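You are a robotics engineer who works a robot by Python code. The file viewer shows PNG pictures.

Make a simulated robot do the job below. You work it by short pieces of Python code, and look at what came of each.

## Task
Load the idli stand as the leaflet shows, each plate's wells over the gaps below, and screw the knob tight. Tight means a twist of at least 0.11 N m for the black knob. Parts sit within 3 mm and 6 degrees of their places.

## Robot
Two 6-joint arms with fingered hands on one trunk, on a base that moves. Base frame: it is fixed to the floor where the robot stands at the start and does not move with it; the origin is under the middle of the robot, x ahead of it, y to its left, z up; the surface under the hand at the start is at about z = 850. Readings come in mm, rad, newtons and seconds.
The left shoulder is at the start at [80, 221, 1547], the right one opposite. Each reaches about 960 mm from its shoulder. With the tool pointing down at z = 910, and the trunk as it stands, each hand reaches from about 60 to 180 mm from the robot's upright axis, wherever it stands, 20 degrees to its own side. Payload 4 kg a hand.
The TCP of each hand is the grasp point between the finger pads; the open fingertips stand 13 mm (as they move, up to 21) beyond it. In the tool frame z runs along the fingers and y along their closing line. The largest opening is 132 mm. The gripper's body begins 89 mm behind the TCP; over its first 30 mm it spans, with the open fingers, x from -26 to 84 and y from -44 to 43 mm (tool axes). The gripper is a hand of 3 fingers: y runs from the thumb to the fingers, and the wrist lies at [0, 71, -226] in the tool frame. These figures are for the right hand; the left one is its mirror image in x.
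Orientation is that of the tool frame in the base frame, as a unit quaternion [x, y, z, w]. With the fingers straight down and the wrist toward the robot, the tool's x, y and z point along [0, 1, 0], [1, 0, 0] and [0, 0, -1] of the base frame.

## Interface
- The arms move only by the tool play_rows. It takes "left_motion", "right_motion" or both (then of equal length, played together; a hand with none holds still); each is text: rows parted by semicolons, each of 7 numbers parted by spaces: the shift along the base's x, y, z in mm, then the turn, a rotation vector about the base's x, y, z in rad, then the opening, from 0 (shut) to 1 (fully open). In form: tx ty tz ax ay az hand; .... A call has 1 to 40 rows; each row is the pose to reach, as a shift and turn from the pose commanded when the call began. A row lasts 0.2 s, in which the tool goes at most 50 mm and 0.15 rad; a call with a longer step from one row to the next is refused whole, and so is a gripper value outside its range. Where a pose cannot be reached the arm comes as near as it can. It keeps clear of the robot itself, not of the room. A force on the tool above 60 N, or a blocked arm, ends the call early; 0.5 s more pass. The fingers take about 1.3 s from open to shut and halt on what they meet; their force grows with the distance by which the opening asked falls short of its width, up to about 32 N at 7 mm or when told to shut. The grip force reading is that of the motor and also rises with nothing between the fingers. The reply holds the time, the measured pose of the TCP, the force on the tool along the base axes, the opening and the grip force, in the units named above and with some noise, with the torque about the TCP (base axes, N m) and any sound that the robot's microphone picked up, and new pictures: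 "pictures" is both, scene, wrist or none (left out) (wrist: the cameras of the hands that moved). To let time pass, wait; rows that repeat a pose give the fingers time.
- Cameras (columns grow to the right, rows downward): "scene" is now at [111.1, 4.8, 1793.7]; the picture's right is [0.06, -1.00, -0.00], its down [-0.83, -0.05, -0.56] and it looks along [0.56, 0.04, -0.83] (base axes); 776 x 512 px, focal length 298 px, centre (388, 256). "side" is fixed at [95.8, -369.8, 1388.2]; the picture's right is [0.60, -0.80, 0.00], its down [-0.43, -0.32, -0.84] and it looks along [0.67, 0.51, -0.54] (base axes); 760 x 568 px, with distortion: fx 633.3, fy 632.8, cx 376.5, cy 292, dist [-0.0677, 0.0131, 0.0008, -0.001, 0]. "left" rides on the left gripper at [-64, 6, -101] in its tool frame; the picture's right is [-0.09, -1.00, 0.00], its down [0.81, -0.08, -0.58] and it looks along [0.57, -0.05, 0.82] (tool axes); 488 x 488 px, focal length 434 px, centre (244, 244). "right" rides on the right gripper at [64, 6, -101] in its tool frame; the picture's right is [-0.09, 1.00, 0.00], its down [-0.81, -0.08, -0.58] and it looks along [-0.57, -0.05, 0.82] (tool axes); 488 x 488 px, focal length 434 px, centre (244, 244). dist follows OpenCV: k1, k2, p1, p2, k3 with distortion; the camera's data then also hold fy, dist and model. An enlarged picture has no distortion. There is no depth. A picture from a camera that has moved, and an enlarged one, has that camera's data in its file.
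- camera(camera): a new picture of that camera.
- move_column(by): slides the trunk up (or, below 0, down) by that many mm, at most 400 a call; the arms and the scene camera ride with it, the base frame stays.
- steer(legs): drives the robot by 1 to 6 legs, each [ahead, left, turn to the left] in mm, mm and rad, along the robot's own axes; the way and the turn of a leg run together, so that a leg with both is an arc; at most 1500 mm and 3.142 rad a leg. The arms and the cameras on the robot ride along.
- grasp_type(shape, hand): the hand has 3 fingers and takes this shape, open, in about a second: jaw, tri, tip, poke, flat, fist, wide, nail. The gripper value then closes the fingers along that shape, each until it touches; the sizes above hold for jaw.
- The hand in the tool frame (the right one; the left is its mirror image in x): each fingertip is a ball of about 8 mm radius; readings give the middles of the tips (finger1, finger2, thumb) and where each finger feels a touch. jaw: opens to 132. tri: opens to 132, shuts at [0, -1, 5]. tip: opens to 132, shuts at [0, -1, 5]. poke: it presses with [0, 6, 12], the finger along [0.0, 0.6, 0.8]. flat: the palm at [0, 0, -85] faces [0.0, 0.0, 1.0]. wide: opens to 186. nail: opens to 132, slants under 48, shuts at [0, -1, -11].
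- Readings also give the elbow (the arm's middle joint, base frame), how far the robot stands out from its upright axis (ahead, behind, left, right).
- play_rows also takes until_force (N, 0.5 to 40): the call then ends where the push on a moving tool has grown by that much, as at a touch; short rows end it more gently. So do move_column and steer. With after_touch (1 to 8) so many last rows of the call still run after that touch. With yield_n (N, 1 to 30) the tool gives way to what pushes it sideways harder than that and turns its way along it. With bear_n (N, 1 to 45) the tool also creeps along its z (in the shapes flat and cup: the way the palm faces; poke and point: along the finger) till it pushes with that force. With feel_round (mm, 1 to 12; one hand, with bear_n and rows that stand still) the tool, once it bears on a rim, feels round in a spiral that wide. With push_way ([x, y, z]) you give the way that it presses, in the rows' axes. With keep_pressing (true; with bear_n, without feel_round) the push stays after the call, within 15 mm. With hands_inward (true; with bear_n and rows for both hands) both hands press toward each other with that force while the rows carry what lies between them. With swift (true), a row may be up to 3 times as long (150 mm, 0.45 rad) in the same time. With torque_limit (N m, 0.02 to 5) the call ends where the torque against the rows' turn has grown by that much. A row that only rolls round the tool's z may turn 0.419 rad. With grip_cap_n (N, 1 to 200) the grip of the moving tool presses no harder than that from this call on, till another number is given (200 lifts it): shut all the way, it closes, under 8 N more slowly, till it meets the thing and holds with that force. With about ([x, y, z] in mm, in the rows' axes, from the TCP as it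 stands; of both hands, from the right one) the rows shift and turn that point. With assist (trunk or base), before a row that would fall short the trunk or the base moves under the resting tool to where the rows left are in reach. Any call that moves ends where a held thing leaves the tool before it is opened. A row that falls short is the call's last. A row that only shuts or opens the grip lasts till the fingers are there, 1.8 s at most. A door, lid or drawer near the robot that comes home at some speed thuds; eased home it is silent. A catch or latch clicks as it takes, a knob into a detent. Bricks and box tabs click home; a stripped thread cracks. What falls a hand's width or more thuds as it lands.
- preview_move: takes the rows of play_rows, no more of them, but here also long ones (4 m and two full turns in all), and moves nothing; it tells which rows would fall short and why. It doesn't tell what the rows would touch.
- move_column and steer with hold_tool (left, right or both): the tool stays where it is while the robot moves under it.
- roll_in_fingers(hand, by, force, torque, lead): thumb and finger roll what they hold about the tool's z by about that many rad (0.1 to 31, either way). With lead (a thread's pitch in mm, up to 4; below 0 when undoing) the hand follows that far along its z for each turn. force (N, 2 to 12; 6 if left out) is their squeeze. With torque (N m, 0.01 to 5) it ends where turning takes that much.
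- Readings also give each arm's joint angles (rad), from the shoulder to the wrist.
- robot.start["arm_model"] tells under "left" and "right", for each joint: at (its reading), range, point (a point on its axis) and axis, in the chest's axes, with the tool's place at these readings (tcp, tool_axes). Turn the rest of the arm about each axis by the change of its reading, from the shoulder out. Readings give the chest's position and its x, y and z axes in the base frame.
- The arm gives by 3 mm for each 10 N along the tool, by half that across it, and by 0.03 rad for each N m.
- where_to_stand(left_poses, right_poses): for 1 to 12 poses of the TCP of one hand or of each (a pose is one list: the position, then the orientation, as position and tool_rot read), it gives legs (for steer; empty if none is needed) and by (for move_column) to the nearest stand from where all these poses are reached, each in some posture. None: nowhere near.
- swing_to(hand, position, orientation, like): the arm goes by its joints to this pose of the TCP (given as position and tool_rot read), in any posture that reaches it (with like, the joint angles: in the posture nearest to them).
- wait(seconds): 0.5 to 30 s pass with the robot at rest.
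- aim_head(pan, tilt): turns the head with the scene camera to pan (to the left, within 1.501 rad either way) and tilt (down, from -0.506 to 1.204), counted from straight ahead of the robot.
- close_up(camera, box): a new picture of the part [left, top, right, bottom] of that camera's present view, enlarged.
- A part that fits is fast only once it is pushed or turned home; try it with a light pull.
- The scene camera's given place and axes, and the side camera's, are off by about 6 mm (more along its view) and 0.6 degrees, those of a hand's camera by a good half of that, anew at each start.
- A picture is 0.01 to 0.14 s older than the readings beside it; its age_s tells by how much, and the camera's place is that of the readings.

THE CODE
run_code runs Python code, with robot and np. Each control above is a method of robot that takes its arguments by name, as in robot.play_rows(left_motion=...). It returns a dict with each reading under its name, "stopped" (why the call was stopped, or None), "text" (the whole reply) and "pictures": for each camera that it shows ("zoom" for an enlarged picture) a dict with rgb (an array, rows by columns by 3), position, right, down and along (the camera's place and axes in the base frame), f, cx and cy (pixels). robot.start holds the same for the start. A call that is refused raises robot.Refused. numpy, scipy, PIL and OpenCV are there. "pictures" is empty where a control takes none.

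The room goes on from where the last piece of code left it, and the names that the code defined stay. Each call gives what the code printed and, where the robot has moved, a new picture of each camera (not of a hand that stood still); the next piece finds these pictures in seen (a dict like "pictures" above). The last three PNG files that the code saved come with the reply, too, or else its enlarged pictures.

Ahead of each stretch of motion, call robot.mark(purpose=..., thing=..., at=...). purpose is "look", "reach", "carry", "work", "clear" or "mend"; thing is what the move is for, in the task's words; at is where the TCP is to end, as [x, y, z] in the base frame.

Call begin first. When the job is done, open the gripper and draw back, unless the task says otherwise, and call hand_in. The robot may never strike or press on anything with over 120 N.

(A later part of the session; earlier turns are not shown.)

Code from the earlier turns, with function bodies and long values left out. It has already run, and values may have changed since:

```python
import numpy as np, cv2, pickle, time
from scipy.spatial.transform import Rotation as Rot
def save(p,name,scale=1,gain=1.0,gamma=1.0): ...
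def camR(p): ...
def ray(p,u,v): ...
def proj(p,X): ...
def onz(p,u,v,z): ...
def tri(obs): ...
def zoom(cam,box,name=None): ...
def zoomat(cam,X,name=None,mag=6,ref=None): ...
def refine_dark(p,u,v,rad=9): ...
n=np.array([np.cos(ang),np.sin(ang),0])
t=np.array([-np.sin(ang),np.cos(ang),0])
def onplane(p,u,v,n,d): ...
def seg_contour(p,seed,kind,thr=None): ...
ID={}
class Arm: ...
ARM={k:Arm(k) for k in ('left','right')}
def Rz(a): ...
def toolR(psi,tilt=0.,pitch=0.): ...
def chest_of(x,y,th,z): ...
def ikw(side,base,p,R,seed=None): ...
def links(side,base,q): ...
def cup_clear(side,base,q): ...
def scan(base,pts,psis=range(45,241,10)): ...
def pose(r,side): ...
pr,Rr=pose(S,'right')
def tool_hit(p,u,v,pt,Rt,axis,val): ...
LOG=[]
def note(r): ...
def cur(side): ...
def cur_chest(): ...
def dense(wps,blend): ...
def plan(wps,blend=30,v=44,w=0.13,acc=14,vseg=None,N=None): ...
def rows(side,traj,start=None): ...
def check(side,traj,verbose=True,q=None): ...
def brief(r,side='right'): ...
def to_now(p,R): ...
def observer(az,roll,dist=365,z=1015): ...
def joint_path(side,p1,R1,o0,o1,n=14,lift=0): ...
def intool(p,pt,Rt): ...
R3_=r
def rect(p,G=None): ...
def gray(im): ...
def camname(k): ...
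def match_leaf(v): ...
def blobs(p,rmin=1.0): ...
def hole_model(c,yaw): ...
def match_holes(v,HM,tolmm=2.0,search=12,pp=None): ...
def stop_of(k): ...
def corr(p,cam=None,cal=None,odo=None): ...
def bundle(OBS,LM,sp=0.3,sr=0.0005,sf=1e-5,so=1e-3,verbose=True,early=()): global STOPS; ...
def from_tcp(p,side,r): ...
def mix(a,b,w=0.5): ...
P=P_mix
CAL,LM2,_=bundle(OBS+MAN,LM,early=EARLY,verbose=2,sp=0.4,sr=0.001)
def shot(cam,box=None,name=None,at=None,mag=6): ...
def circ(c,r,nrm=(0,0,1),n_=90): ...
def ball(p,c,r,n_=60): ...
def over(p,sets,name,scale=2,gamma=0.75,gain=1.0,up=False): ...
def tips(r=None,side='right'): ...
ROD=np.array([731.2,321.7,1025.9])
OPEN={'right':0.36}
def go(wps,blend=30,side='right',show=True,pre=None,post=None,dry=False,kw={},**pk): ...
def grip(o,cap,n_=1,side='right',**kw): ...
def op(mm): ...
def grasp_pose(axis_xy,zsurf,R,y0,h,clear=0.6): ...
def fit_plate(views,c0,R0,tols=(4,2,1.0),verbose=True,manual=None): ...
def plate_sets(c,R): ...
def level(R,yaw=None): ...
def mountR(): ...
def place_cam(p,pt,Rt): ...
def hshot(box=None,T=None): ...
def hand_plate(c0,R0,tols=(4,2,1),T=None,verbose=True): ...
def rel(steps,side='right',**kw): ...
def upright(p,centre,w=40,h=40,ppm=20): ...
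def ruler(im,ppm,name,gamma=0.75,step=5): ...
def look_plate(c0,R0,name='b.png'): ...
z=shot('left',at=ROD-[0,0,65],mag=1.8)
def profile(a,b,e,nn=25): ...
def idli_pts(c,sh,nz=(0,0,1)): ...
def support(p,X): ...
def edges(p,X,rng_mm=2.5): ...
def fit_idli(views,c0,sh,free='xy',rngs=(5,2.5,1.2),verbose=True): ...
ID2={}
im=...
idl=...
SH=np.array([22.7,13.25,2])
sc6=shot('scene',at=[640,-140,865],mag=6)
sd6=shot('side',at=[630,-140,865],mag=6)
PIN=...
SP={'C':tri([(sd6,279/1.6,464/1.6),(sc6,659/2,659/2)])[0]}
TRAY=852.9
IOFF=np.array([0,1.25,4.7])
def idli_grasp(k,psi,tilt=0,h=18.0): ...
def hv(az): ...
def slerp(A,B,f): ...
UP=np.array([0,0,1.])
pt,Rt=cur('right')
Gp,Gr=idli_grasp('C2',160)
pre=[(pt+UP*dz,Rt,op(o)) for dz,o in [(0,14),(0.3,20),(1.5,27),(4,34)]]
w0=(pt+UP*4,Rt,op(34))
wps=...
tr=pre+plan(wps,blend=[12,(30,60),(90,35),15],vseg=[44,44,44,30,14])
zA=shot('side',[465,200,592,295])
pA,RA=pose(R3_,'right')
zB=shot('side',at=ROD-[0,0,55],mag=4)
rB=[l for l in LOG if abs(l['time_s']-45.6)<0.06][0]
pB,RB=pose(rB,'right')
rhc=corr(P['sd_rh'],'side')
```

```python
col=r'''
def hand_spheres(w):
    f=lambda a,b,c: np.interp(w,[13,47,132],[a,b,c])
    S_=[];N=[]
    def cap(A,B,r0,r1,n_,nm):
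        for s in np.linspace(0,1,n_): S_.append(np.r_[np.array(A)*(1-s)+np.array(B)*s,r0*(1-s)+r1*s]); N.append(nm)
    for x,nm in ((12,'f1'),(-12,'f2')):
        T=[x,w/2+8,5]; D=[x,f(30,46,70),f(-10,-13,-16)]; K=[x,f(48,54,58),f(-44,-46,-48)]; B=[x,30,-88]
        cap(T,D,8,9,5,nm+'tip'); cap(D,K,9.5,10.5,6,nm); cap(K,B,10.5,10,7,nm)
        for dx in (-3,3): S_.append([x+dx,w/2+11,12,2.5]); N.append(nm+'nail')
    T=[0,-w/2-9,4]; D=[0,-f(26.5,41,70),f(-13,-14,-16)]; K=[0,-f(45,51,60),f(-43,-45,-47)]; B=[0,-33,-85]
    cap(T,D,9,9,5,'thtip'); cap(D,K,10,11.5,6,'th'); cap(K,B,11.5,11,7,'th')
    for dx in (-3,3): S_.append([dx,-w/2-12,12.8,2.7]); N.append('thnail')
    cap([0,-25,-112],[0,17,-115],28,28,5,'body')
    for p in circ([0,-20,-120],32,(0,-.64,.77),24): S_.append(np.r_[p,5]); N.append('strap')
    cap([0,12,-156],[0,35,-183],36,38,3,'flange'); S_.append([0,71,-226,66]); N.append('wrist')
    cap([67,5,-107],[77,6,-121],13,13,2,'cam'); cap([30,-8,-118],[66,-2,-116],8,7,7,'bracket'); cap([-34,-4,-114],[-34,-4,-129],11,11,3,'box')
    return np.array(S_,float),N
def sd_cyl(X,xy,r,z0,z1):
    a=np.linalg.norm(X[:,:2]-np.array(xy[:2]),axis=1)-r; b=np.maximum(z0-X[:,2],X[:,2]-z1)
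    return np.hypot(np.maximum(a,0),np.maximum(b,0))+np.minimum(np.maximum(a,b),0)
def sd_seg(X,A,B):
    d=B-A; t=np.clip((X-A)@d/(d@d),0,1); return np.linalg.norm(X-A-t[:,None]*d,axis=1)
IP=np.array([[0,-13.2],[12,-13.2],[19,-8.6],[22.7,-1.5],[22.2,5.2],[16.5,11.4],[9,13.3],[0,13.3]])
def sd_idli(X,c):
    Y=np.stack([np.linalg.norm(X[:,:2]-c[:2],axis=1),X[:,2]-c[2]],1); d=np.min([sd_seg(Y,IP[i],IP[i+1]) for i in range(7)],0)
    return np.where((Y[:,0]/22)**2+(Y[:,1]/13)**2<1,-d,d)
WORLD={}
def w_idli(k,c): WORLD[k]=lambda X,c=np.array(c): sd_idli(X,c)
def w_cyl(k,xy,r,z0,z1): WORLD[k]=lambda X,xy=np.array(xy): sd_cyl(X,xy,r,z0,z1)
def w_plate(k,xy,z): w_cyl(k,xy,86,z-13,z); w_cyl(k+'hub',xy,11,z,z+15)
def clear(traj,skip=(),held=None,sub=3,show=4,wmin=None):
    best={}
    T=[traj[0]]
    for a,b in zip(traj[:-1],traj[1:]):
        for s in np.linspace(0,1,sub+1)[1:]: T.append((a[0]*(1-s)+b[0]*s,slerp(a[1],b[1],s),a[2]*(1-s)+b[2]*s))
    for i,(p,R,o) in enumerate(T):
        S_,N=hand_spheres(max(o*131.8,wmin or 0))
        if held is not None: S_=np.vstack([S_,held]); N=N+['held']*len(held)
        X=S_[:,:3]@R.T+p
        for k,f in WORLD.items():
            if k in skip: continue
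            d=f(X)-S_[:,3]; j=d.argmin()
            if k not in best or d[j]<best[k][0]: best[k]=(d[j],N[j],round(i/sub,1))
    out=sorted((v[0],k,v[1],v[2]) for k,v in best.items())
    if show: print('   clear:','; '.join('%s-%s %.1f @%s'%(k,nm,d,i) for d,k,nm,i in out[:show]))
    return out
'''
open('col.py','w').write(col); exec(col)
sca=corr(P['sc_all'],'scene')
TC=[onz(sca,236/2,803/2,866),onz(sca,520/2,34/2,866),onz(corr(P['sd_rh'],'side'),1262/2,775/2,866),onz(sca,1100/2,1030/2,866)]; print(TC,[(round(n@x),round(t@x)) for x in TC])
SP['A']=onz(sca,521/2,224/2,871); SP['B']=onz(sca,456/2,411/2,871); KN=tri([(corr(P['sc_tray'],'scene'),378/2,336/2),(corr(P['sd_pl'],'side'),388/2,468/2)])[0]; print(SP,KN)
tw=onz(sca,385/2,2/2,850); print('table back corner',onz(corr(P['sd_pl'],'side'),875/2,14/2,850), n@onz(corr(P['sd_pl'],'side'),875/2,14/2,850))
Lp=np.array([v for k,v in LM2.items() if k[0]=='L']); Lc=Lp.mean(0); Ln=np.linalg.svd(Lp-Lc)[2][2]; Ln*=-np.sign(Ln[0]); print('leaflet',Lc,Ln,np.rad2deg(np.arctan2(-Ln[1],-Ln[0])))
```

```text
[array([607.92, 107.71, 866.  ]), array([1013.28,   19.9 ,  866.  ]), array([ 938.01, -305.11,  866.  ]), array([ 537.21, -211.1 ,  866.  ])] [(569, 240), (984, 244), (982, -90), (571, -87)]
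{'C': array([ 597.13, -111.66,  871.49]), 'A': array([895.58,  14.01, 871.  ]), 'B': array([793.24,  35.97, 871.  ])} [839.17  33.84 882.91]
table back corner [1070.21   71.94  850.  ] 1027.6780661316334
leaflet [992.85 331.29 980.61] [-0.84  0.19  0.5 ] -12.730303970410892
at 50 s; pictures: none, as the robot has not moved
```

```python
WORLD.clear()
for k,v in ID2.items(): w_idli(k,v)
for k,v in PIN.items(): w_cyl(k,v,3.6,853,v[2]+0.5)
for k,v in SP.items(): w_cyl('sp'+k,v,9,853,871)
w_cyl('knob',KN,17.2,870,883); w_cyl('knobneck',KN,11,853,870)
w_plate('stackA',[824.4,-90.6],894.6); w_plate('stackB',[824.4,-90.6],866.6)
w_cyl('rod',ROD,4,860,1026); w_plate('P1',ROD,888.2)
WORLD['floor']=lambda X: X[:,2]-np.where(X@t>320,858,853)
WORLD['wall']=lambda X: 1027-X@n
def rim(X):
    a=np.minimum(np.minimum(X@n-570,983-X@n),np.minimum(X@t+88,242-X@t)); return np.hypot(np.maximum(np.abs(a-3)-3,0),np.maximum(X[:,2]-868,0))
WORLD['rim']=rim
WORLD['leaflet']=lambda X: np.hypot(np.hypot(np.maximum((X-Lc)@Ln,0),np.maximum(320-X@t,0)),np.maximum(X[:,2]-1118,0))
def reach(p,R):
    c_,C_=cur_chest(); q,e=ikw('right',(223.7,116.4,0.166,1488),p,R); return (ARM['right'].margin(q) if e<1 else -1),q
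def scan_pick(k,tilts=(0,-10),w=58,psis=range(70,200,10)):
    for tl in tilts:
        s=[]
        for psi in psis:
            p,R=idli_grasp(k,psi,tl); m,q=reach(p,R); m2,_=reach(p+[0,0,60],R)
            if min(m,m2)<0.08 or q[3]<0.35 or q[6]>0: continue
            o=clear([(p+[0,0,60],R,op(w)),(p,R,op(w))],skip=(k,'floor'),sub=6,show=0)[0]; s.append('%d:%.0f(%s)'%(psi,o[0],o[1]))
        print(k,tl,' '.join(s))
for k in ('C1','C2','C3','C4'): scan_pick(k)
def well_pose(al,zp,psi,tl,up=0):
    R=toolR(psi,tl); return np.r_[ROD[:2],zp+12.3+up]+50.3*hv(al)-R@IOFF,R
def scan_well(al,zp,tilts=(0,-8,-12),psis=range(90,230,10),skip=()):
    for tl in tilts:
        s=[]
        for psi in psis:
            p,R=well_pose(al,zp,psi,tl); m,q=reach(p,R); m2,_=reach(p+[0,0,45],R)
            if min(m,m2)<0.08 or q[3]<0.35 or q[6]>0: continue
            o=clear([(p+[0,0,45],R,op(53)),(p,R,op(53))],skip=skip,sub=4,show=0)[0]
            if o[0]>0: s.append('%d:%.0f(%s-%s)'%(psi,o[0],o[1],o[2]))
        print(al,tl,' '.join(s))
for al in (74,164,254,344): scan_well(al,888.2,skip=('P1',))
```

```text
C1 0 100:-1(G1) 110:1(G1) 120:-0(stackA) 130:-5(stackA) 140:-8(stackA) 150:-9(stackA) 160:-8(stackA) 170:-6(stackA) 180:-1(stackA)
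C1 -10 90:1(G1) 100:1(G1) 110:3(G1) 120:3(stackA) 130:-3(stackA) 140:-7(stackA) 150:-9(stackA) 160:-9(stackA) 170:-8(stackA)
C2 0 90:-2(C1) 100:-0(tall) 110:2(tall) 120:8(G2) 130:3(G2) 140:0(G2) 150:0(G2) 160:2(stackA) 170:-1(stackA)
C2 -10 80:-1(C1) 90:-1(C1) 100:2(C1) 110:6(C1) 120:6(G2) 130:1(G2) 140:-1(G2) 150:-1(G2) 160:1(G2)
C3 0 70:-5(rim) 80:-5(rim) 90:-5(rim) 100:-4(rim) 110:-1(rim) 120:3(rim) 130:6(p2) 140:6(rim) 150:5(rim)
C3 -10 70:-5(rim) 80:-5(rim) 90:-5(rim) 100:-4(rim) 110:-1(rim) 120:3(rim) 130:4(p2) 140:4(rim)
C4 0 110:-5(rim) 120:-4(rim) 130:0(rim) 140:-0(stackA) 150:-5(stackA) 160:-7(stackA) 170:-7(stackA)
C4 -10 80:0(rim) 90:0(rim) 100:-5(rim) 110:-5(rim) 120:-4(rim) 130:0(rim) 140:-3(stackA) 150:-7(stackA) 160:-8(stackA)
74 0 140:2(rod-bracket) 180:4(rod-cam) 190:11(rod-cam) 200:10(P1hub-f1tip) 210:4(P1hub-f1tip)
74 -8 170:1(rod-body)
74 -12 
164 0 130:0(rod-body) 200:1(rod-body) 210:2(rod-strap) 220:3(rod-strap)
164 -8 120:15(P1hub-thtip) 130:9(P1hub-thtip) 140:3(P1hub-thtip)
164 -12 120:15(P1hub-thtip) 130:9(P1hub-thtip) 140:3(P1hub-thtip)
254 0 120:5(P1hub-f2tip) 130:11(P1hub-f2tip) 140:13(rod-box) 150:8(rod-box) 160:3(rod-box) 170:1(rod-box) 180:2(rod-box) 190:4(rod-strap) 200:2(rod-strap) 210:2(rod-strap)
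254 -8 120:5(P1hub-f2tip) 130:11(P1hub-f2tip) 140:17(P1hub-f2tip) 150:21(rod-box) 160:19(rod-box) 170:18(rod-box) 180:17(rod-box) 190:18(rod-box) 200:19(rod-strap) 210:15(P1hub-thtip)
254 -12 110:0(P1hub-f2tip) 120:5(P1hub-f2tip) 130:11(P1hub-f2tip) 140:17(P1hub-f2tip) 150:24(P1hub-f2tip) 160:28(rod-box) 170:26(rod-box) 180:26(rod-box) 190:25(rod-box) 200:21(P1hub-thtip) 210:15(P1hub-thtip)
344 0 110:10(P1hub-f1tip) 120:4(P1hub-f1tip) 210:5(P1hub-f2tip)
344 -8 200:0(P1hub-f2tip) 210:5(P1hub-f2tip)
344 -12 200:0(P1hub-f2tip)
at 50 s; pictures: none, as the robot has not moved
```

```python
def rimpts(z,dn=0,dt=0):
    a=np.linspace(0,1,40)[:,None]; f=lambda n_,t_: n*n_+t*t_+UP*z
    C=[f(570-dn,242+dt),f(983+dn,242+dt),f(983+dn,-88-dt),f(570-dn,-88-dt)]
    return np.vstack([C[i]*(1-a)+C[(i+1)%4]*a for i in range(4)])
za=shot('side',[570,270,700,368]); zb=shot('scene',[455,235,575,314]); zc=shot('left',at=[1000,20,862],mag=6)
sets=[rimpts(866),rimpts(860),rimpts(853)]
over(za,sets,'a.png',1.8); over(zb,sets,'b.png',1.8); over(zc,sets,'c.png',2,up=True)
```

```text
at 50 s; pictures: a.png, b.png, c.png
```

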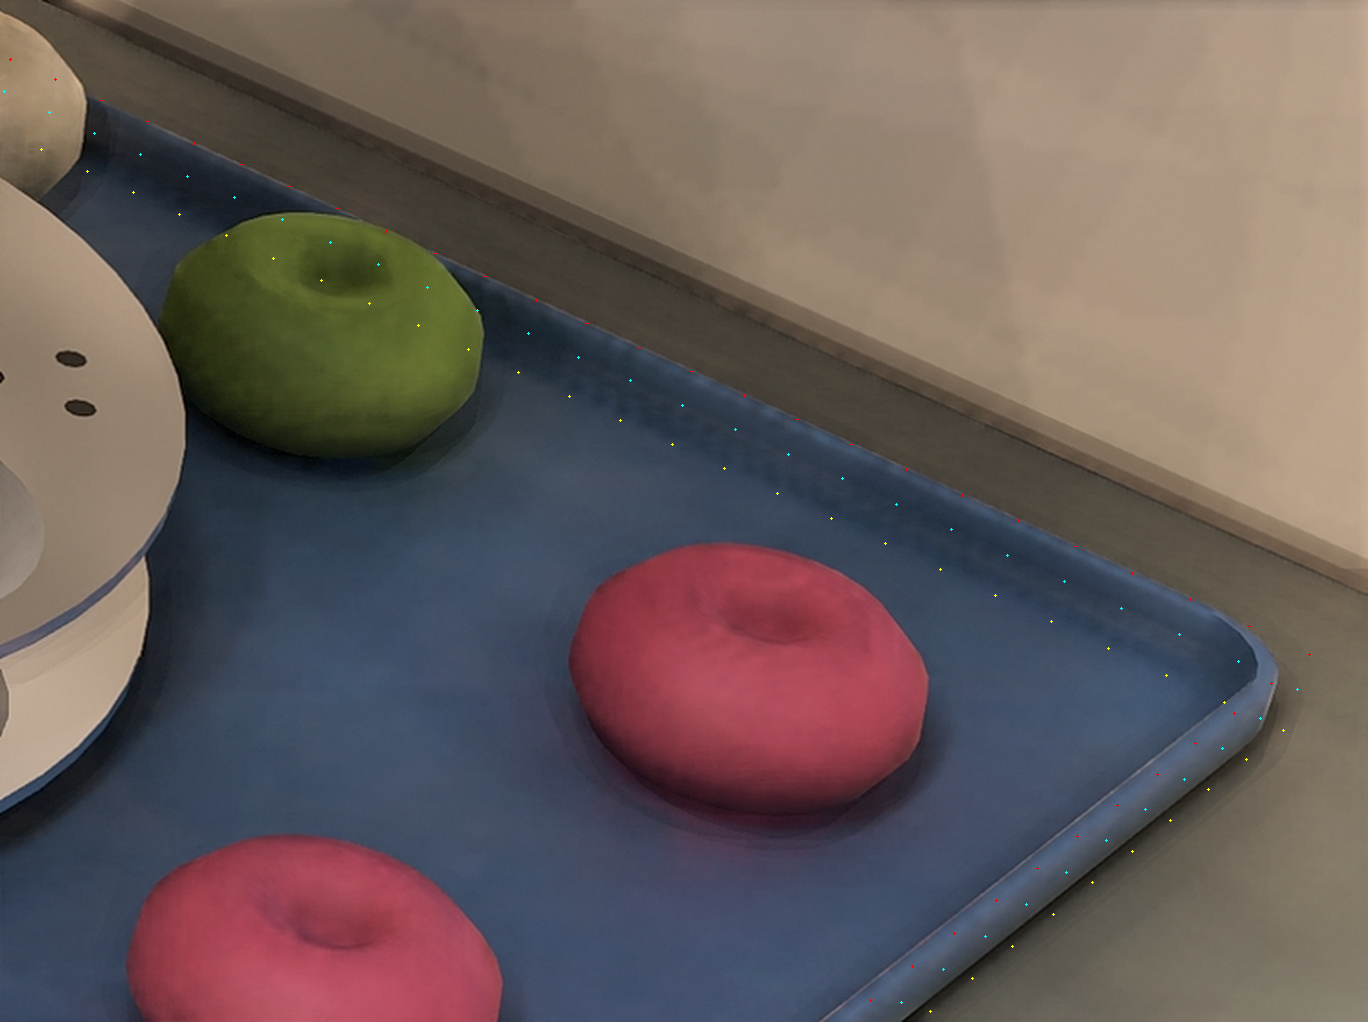

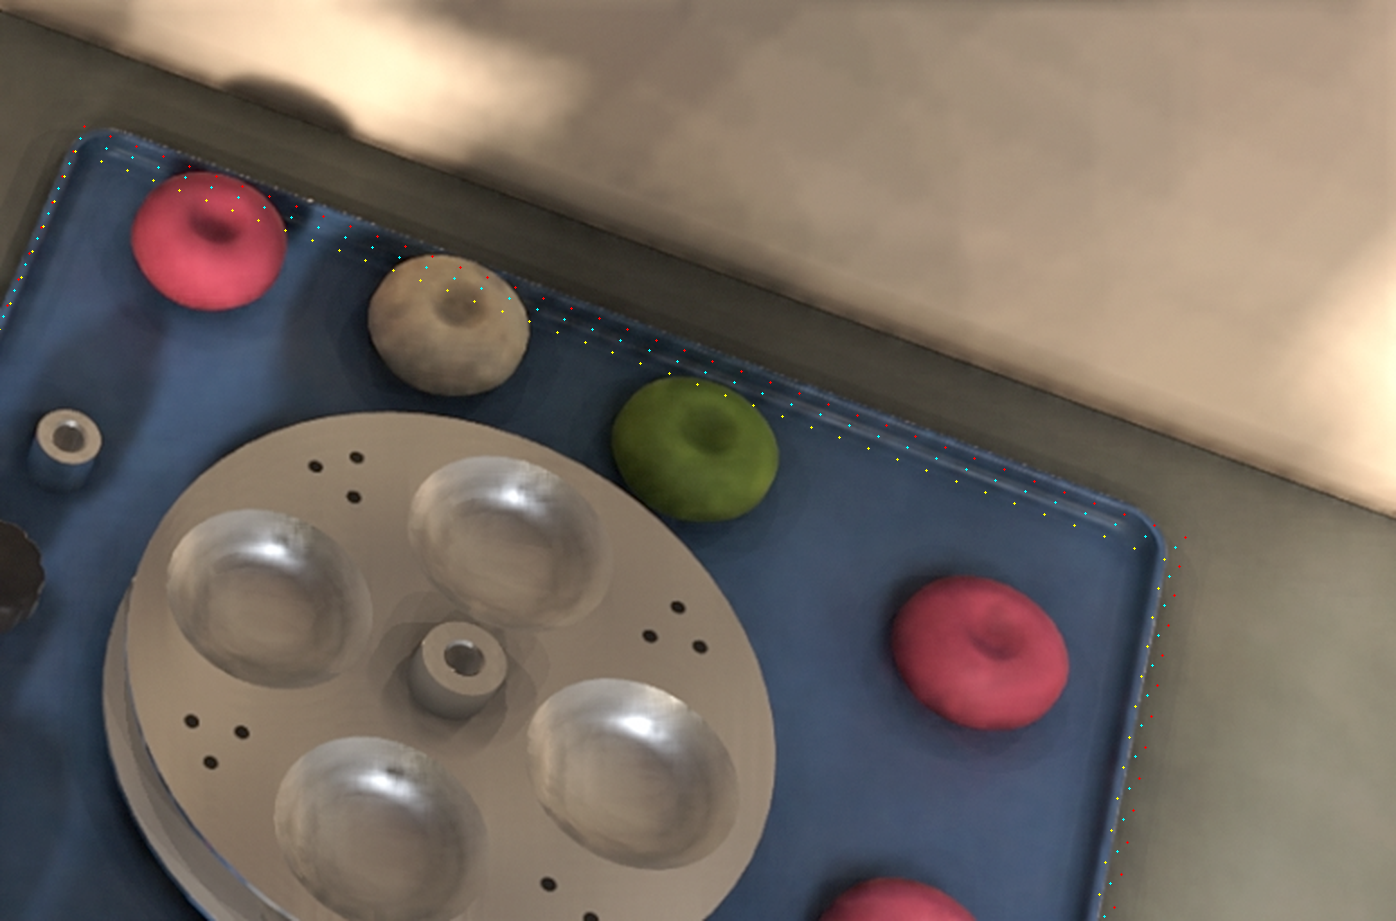

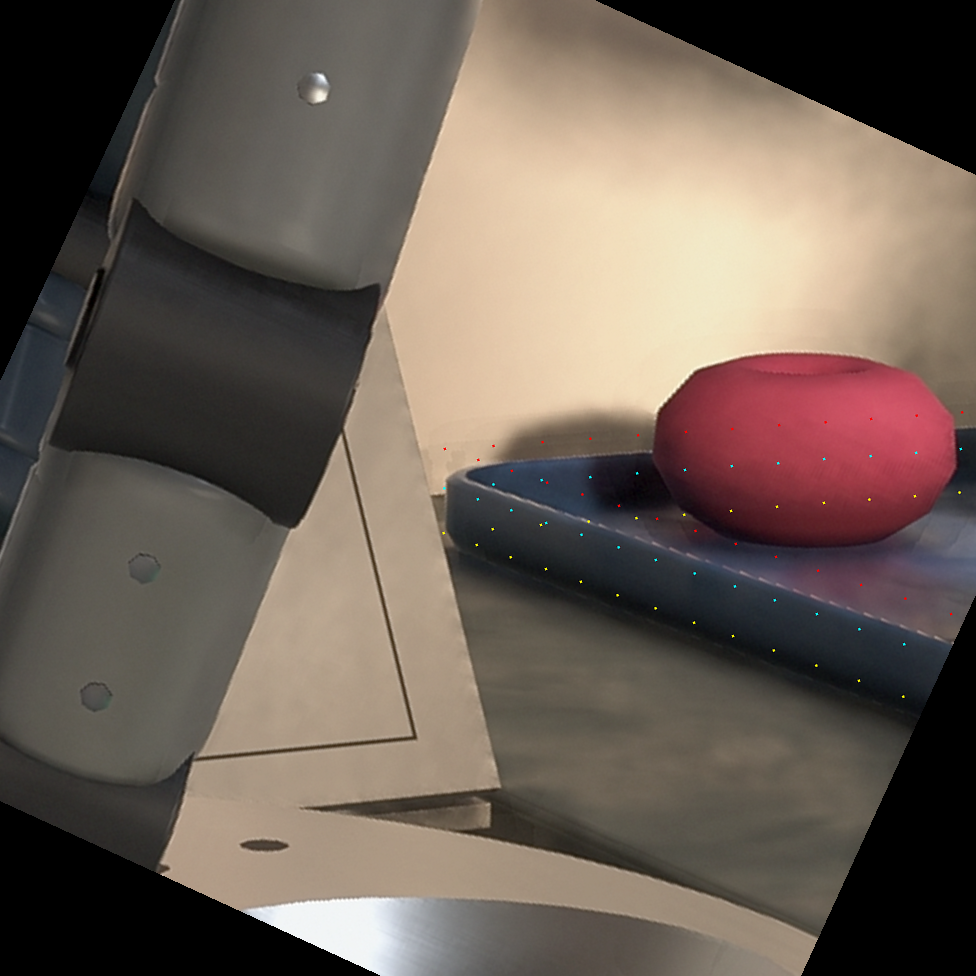

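```python
def rim(X):
    a=np.minimum(np.minimum(X@n-572,989.5-X@n),np.minimum(X@t+87,243-X@t)); return np.hypot(np.maximum(np.abs(a-2)-2,0),np.maximum(X[:,2]-862.5,0))
WORLD['rim']=rim
scan_pick('C3',(0,),56,range(100,160,5)); scan_pick('C4',(-10,),56,range(70,140,5)); scan_pick('C1',(-8,),55,range(90,140,5)); scan_pick('C2',(0,),56,range(100,140,5))
pt,Rt=cur('right'); Gp,Gr=idli_grasp('C3',125)
pre=[(pt+UP*dz,Rt,op(o)) for dz,o in [(0,14),(0.3,20),(1.5,27),(4,34)]]
w0=(pt+UP*4,Rt,op(34))
wps=[w0,(pt+UP*26+hv(236)*12,Rt,op(46)),(pt+UP*58+hv(240)*70,slerp(Rt,Gr,0.15),op(58)),(Gp+UP*85+[5,25,0],Gr,op(58)),(Gp+UP*30,Gr,op(58)),(Gp,Gr,op(58))]
tr=pre+plan(wps,blend=[12,(30,60),(90,35),15],vseg=[44,44,44,30,14]); check('right',tr); clear(tr[3:],show=8);
```

```text
C3 0 100:-1(rim) 105:0(rim) 110:2(rim) 115:4(rim) 120:4(p2) 125:4(p2) 130:5(p2) 135:6(p2) 140:7(p2) 145:6(p2) 150:5(p2)
C4 -10 80:6(R4) 85:6(R4) 90:5(R4) 95:5(R4) 100:3(rim) 105:-0(rim) 110:-2(rim) 115:-2(rim) 120:-3(rim) 125:-3(rim) 130:-0(rim) 135:-1(stackA)
C1 -8 90:1(G1) 95:1(G1) 100:1(G1) 105:2(G1) 110:3(G1) 115:5(G1) 120:3(stackA) 125:-0(stackA) 130:-3(stackA) 135:-5(stackA)
C2 0 100:-0(tall) 105:-0(tall) 110:2(tall) 115:5(tall) 120:8(G2) 125:5(G2) 130:3(G2) 135:2(G2)
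right 23 rows; max err 0.0 min margin 0.35 max dq 0.13 min elbow 1.33 end q [ 0.31 -0.4   0.    2.   -0.54 -1.14 -2.21]
   clear: rod-box 3.7 @0.0; P1-thnail 3.8 @0.0; p2-f1tip 5.2 @19.0; P1hub-thtip 5.9 @0.0; floor-thnail 7.1 @19.0; C3-f1tip 7.4 @19.0; rim-thnail 7.8 @19.0; spC-f2tip 12.9 @19.0
at 50 s; pictures: none, as the robot has not moved
```

```python
def play(tr,side='right',**kw):
    o=check(side,tr); assert max(x[0] for x in o)<1.5,'ik'
    pv=robot.preview_move(**{side+'_motion':rows(side,tr)})['text'].split('\n')[0]
    assert pv.startswith('every row'),pv
    r=note(robot.play_rows(**{side+'_motion':rows(side,tr)},**kw)); OPEN[side]=tr[-1][2]
    brief(r,side); p,R=pose(r,side); print('   off',p-tr[-1][0],Rot.from_matrix(R@tr[-1][1].T).as_rotvec()*1000); return r
def mark(pu,th,at): robot.mark(purpose=pu,thing=th,at=[round(float(x),1) for x in at])
def hand_idli(c0,free='xyz',name=None,rngs=(3,2,1.2)):
    z=hshot([60,40,420,400]); x=fit_idli([z],c0,SH,free,rngs=rngs); pt,Rt=cur('right'); print('   idli in tool',Rt.T@(x[:3]-pt))
    if name: over(z,[idli_pts(x[:3],SH,(x[6]/30,x[7]/30,1))[::2]],name,2)
    return x
def stand_plate(zp,yaw,name=None):
    c0=np.r_[ROD[:2],zp]; vs=[shot('scene',at=c0,mag=6),shot('side',at=c0,mag=6)]
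    c,R=fit_plate(vs,c0,Rz(np.deg2rad(yaw)),tols=(5,2,1))
    if name: over(vs[0],plate_sets(c,R),name,1.6)
    return c,R
mark('reach','cream idli 1 (after letting go of the plate)',Gp)
r=play(tr)
x=hand_idli(ID2['C3'],name='a.png')
c1,R1p=stand_plate(888.2,74,'b.png')
z=shot('left',at=ROD-[0,0,75],mag=2); im,_=upright(z,ROD-[0,0,85],200,200,5); ruler(im,5,'c.png',step=10)
```

```text
right 23 rows; max err 0.0 min margin 0.35 max dq 0.13 min elbow 1.33 end q [ 0.31 -0.4   0.    2.   -0.54 -1.14 -2.21]
Traceback (most recent call last):
  File "code66", line 18, in <module>
    r=play(tr)
  File "code66", line 4, in play
    assert pv.startswith('every row'),pv
           ~~~~~~~~~~~~~^^^^^^^^^^^^^
AssertionError: right hand would fall short: row 21, 22, 23 (row 21: the arm would meet the robot's body; short by 16.0 mm and 0.0 rad; the last pose is in reach with the trunk moved by 50.0 mm; with assist the robot looks for a place from which the rows are in reach)
at 50 s; pictures: scene, side
```

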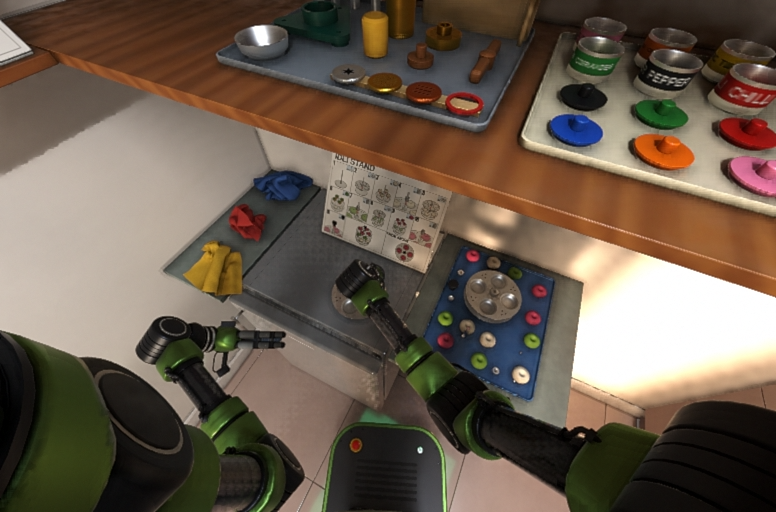

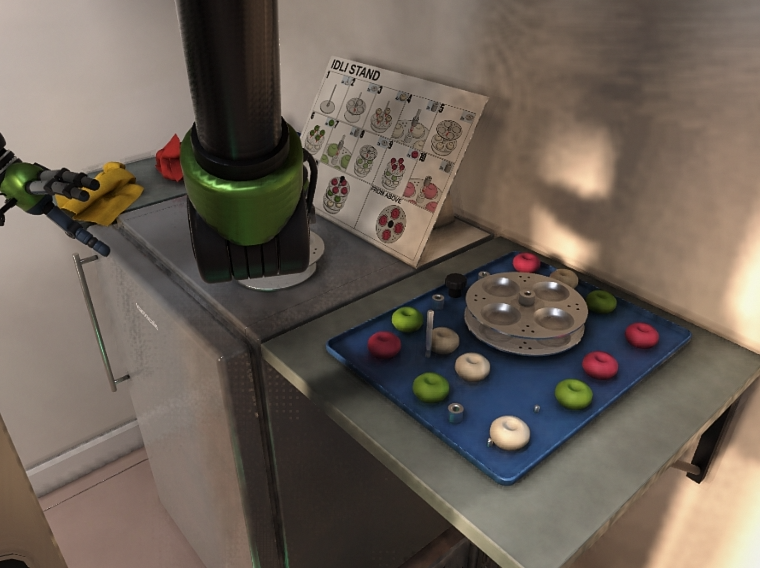

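```python
def prev(p,R,via=True):
    pt,Rt=cur('right'); tr=[(pt+UP*60+hv(240)*70,Rt,0.4),(p+UP*80,R,0.4),(p,R,0.4)]
    return robot.preview_move(right_motion=rows('right',tr))['text'].split('\n')[0]
for k,psis in (('C3',(100,105,110,115,120,140)),('G2',(100,120,140,160)),('R1',(110,140,170)),('C2',(120,)),('C1',(115,))):
    for psi in psis:
        p,R=idli_grasp(k,psi); m,q=reach(p,R); print(k,psi,q[:2],links('right',(223.7,116.4,0.166,1488),q)[1].round(0),prev(p,R)[:110])
```

```text
C3 100 [ 0.26 -0.34] [ 249.  -80. 1122.] every row is in reach
C3 105 [ 0.27 -0.36] [ 244.  -79. 1124.] every row is in reach
C3 110 [ 0.28 -0.37] [ 238.  -77. 1125.] every row is in reach
C3 115 [ 0.29 -0.39] [ 233.  -75. 1127.] every row is in reach
C3 120 [ 0.3 -0.4] [ 229.  -73. 1128.] every row is in reach
C3 140 [ 0.39 -0.44] [ 216.  -60. 1133.] right hand would fall short: row 2, 3 (row 2: the arm would meet the robot's body; short by 27.0 mm and 0.017 
G2 100 [-0.17 -0.27] [ 279. -109. 1117.] every row is in reach
G2 120 [-0.17 -0.34] [ 256. -117. 1122.] every row is in reach
G2 140 [-0.13 -0.4 ] [ 234. -120. 1128.] every row is in reach
G2 160 [-0.05 -0.44] [ 216. -116. 1133.] every row is in reach
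R1 110 [-0.41 -0.1 ] [ 340.  -88. 1111.] every row is in reach
R1 140 [-0.41 -0.2 ] [ 309. -107. 1113.] every row is in reach
R1 170 [-0.34 -0.27] [ 282. -120. 1117.] every row is in reach
C2 120 [-0.03 -0.18] [ 310.  -94. 1112.] every row is in reach
C1 115 [-0.19 -0.05] [ 357.  -82. 1112.] every row is in reach
at 50 s; pictures: scene, side
```

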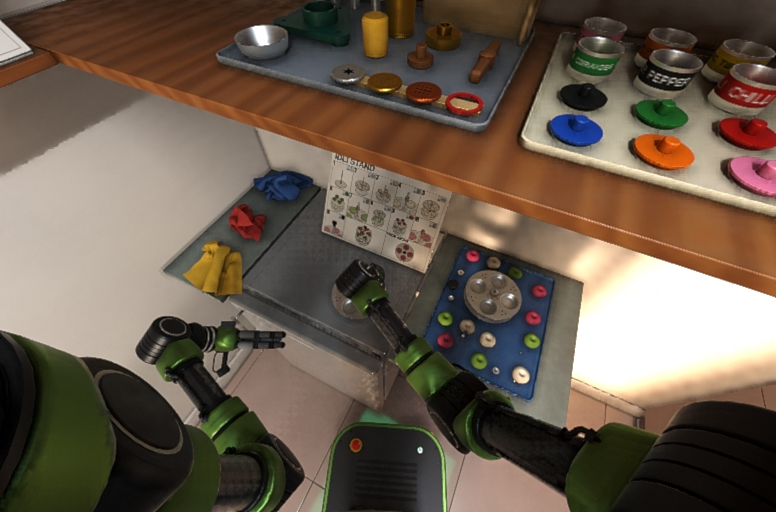

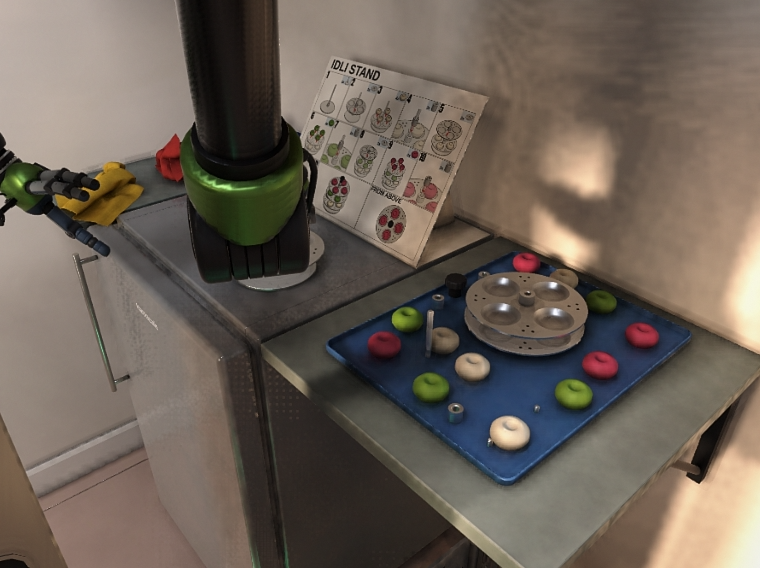

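```python
pt,Rt=cur('right'); Gp,Gr=idli_grasp('C3',114,h=18.7)
pre=[(pt+UP*dz,Rt,op(o)) for dz,o in [(0,14),(0.3,20),(1.5,27),(4,34)]]
wps=[(pt+UP*4,Rt,op(34)),(pt+UP*26+hv(236)*12,Rt,op(46)),(pt+UP*58+hv(240)*70,slerp(Rt,Gr,0.15),op(57)),(Gp+UP*85+[5,25,0],Gr,op(57)),(Gp+UP*30,Gr,op(57)),(Gp,Gr,op(57))]
tr=pre+plan(wps,blend=[12,(30,60),(90,35),15],vseg=[44,44,44,30,14]); clear(tr[3:],show=8)
mark('reach','cream idli 1 (after letting go of the plate)',Gp)
r=play(tr)
x=hand_idli(ID2['C3'],name='a.png')
c1,R1p=stand_plate(888.2,74,'b.png')
z=shot('left',at=ROD-[0,0,75],mag=2); im,_=upright(z,ROD-[0,0,85],200,200,5); ruler(im,5,'c.png',step=10)
```

```text
clear: rim-thnail 3.2 @19.0; rod-box 3.7 @0.0; P1-thnail 3.8 @0.0; p2-f1tip 5.6 @19.0; P1hub-thtip 5.9 @0.0; C3-f1tip 7.0 @19.0; floor-thnail 7.8 @19.0; spC-f2tip 10.7 @19.0
right 23 rows; max err 0.0 min margin 0.31 max dq 0.12 min elbow 1.33 end q [ 0.28 -0.37  0.    1.98 -0.62 -1.27 -2.02]
t 56.7 stopped None | p [ 603.8 -180.8  877.3] F [0.1, 0.4, 0.3] T [0.0, -0.01, 0.01] open 56.6 grip 0.0
   off [0.13 0.4  1.  ] [-1.54 -2.37  6.52]
idli [ 602.72 -179.52  867.5 ]   inl 71 of 72 med 0.05
   idli in tool [0.47 1.63 9.8 ]
plate c [731.33 322.4  888.33] normal(deg) [0.03 0.03] wells at 74.6 n [11, 12] rms 0.07
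at 57 s; pictures: scene, right, side, a.png, b.png, c.png
```

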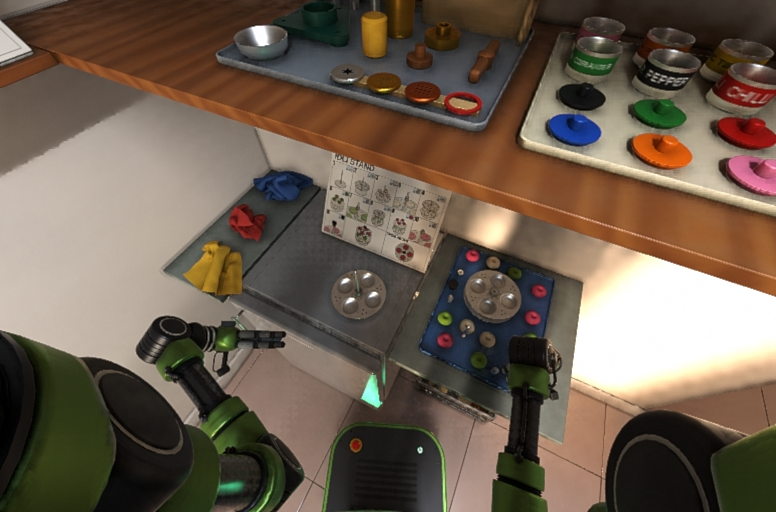

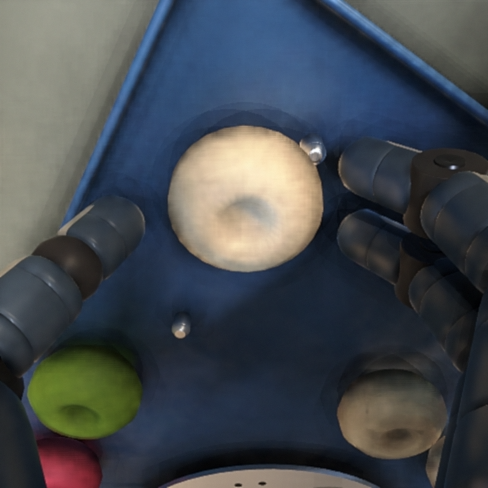

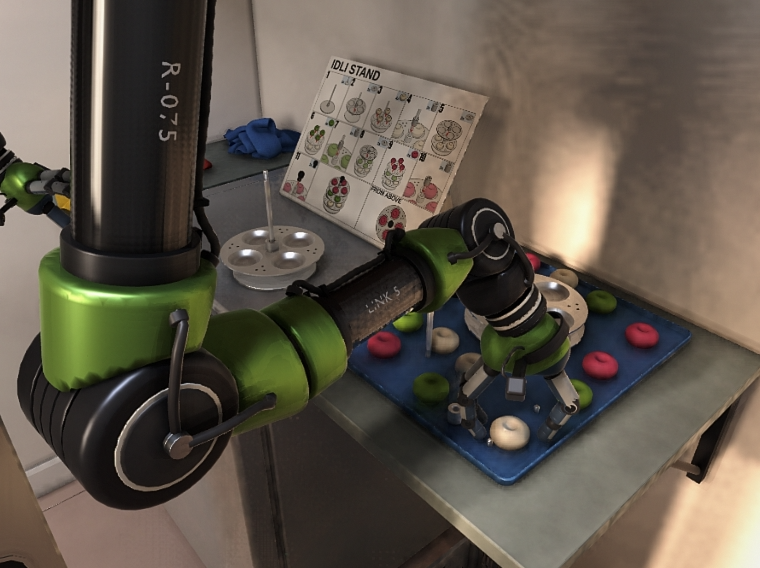

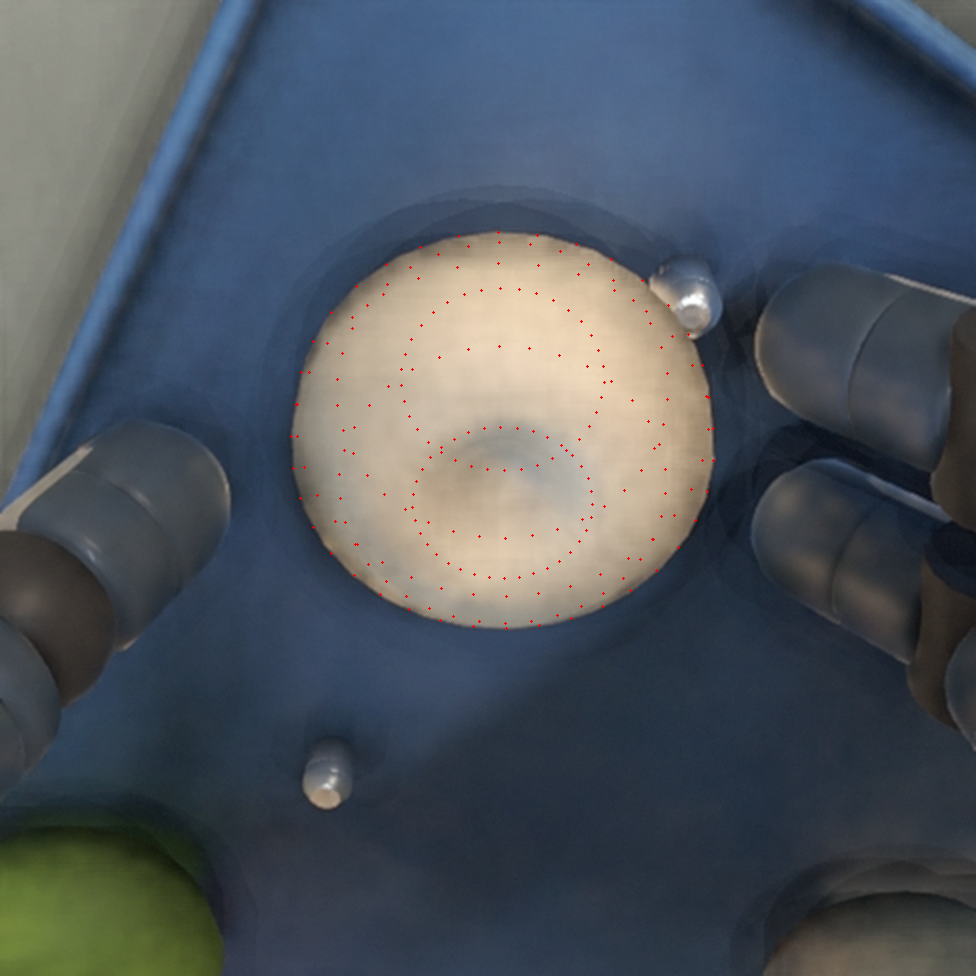

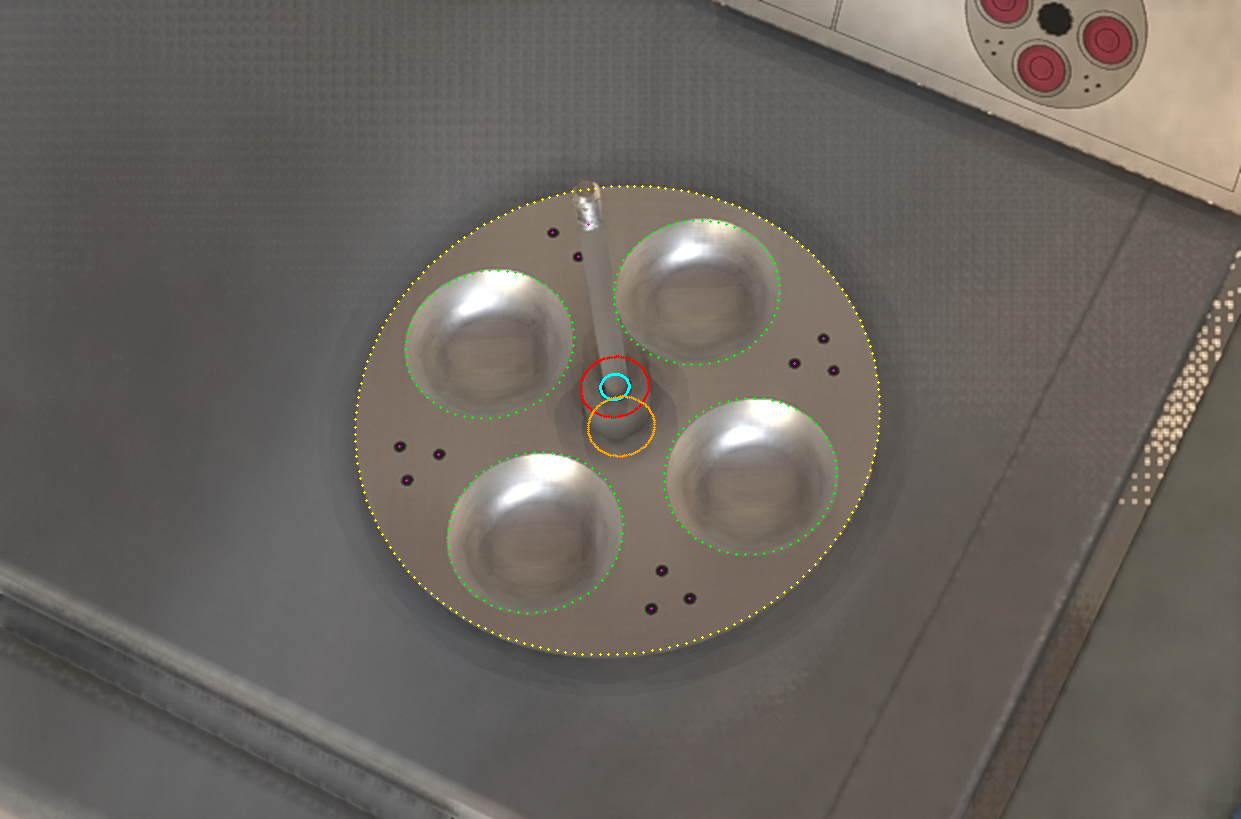

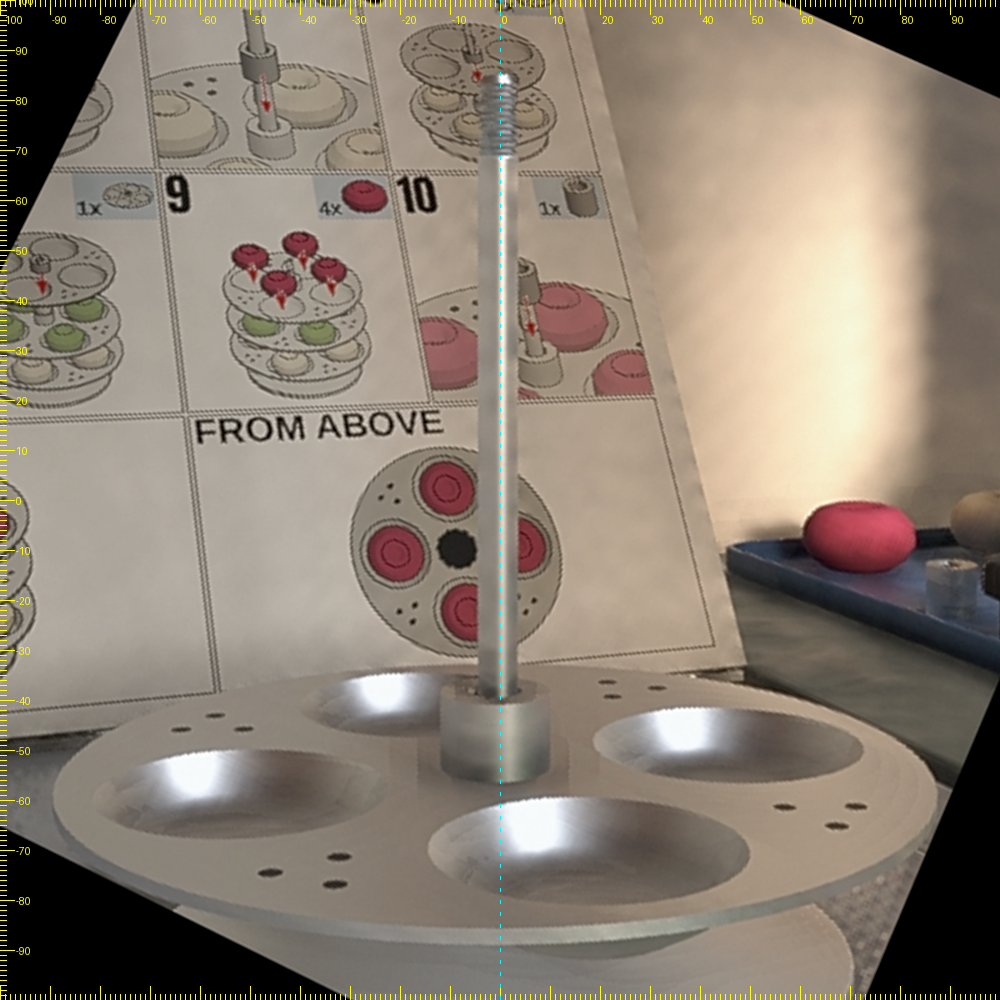

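```python
r=grip(0,3.5)
x=hand_idli(x[:3],'tilt',name='a.png',rngs=(2,1.2))
PL1=(c1.copy(),74.6)
def well_xy(PL,al): 
    a=PL[1]+90*np.round((al-PL[1])/90); return PL[0]+50.3*hv(a)
def held_spheres(it): return np.array([np.r_[it+13*np.array([np.cos(a),np.sin(a),0]),11] for a in np.linspace(0,2*np.pi,10,endpoint=False)]+[np.r_[it,13]])
def well_target(PL,al,psi,tl,it):
    R=toolR(psi,tl); w=well_xy(PL,al); S_,N=hand_spheres(46); low=((S_[:,:3]@R.T)[:,2]-S_[:,3]).min()
    p=np.r_[w[:2]-(R@it)[:2],w[2]+0.8-low]; return p,R
pt,Rt=cur('right'); it=Rt.T@(x[:3]-pt)
for psi in (105,110,115):
    p,R=well_target(PL1,344,psi,0,it); print(psi,p,reach(p,R),reach(p+UP*50,R)[0],'idli bottom',(p+R@it)[2]-13.2-888.3)
```

```text
t 58.2 stopped None | p [ 603.9 -180.8  877.3] F [0.9, -1.1, 0.2] T [0.0, -0.02, -0.04] open 37.2 grip 4.1
    left_mean force: [-0.08, 0.15, -0.14]
    right_mean force: [-0.05, 0.14, -0.08]
    right_touch: [[10.4, 20.7, 6.5], [-9.3, 19.8, 6.2], [2.6, -21.6, 5.4]]
   tips [[11.6, 26.7, 5.3], [-12.8, 25.9, 4.4], [0.8, -27.4, 4.0]]
idli [ 602.92 -179.82  866.96]  [-1.1  -0.37] inl 55 of 72 med 0.07
   idli in tool [ 0.51  1.32 10.34]
105 [780.65 307.89 904.63] (-1, array([-0.67,  0.92,  0.  ,  0.27, -0.57, -1.61, -0.9 ])) 0.15483930552789382 idli bottom -7.201518874372368
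110 [780.75 307.97 904.63] (np.float64(0.3484669527210235), array([-0.67,  0.87,  0.  ,  0.38, -0.6 , -1.61, -1.  ])) 0.1829270032683743 idli bottom -7.201518874372368
115 [780.84 308.06 904.63] (np.float64(0.39249582047141307), array([-0.68,  0.81,  0.  ,  0.5 , -0.63, -1.61, -1.09])) 0.21470104071698803 idli bottom -7.201518874372368
at 58 s; pictures: scene, right, side, a.png
```

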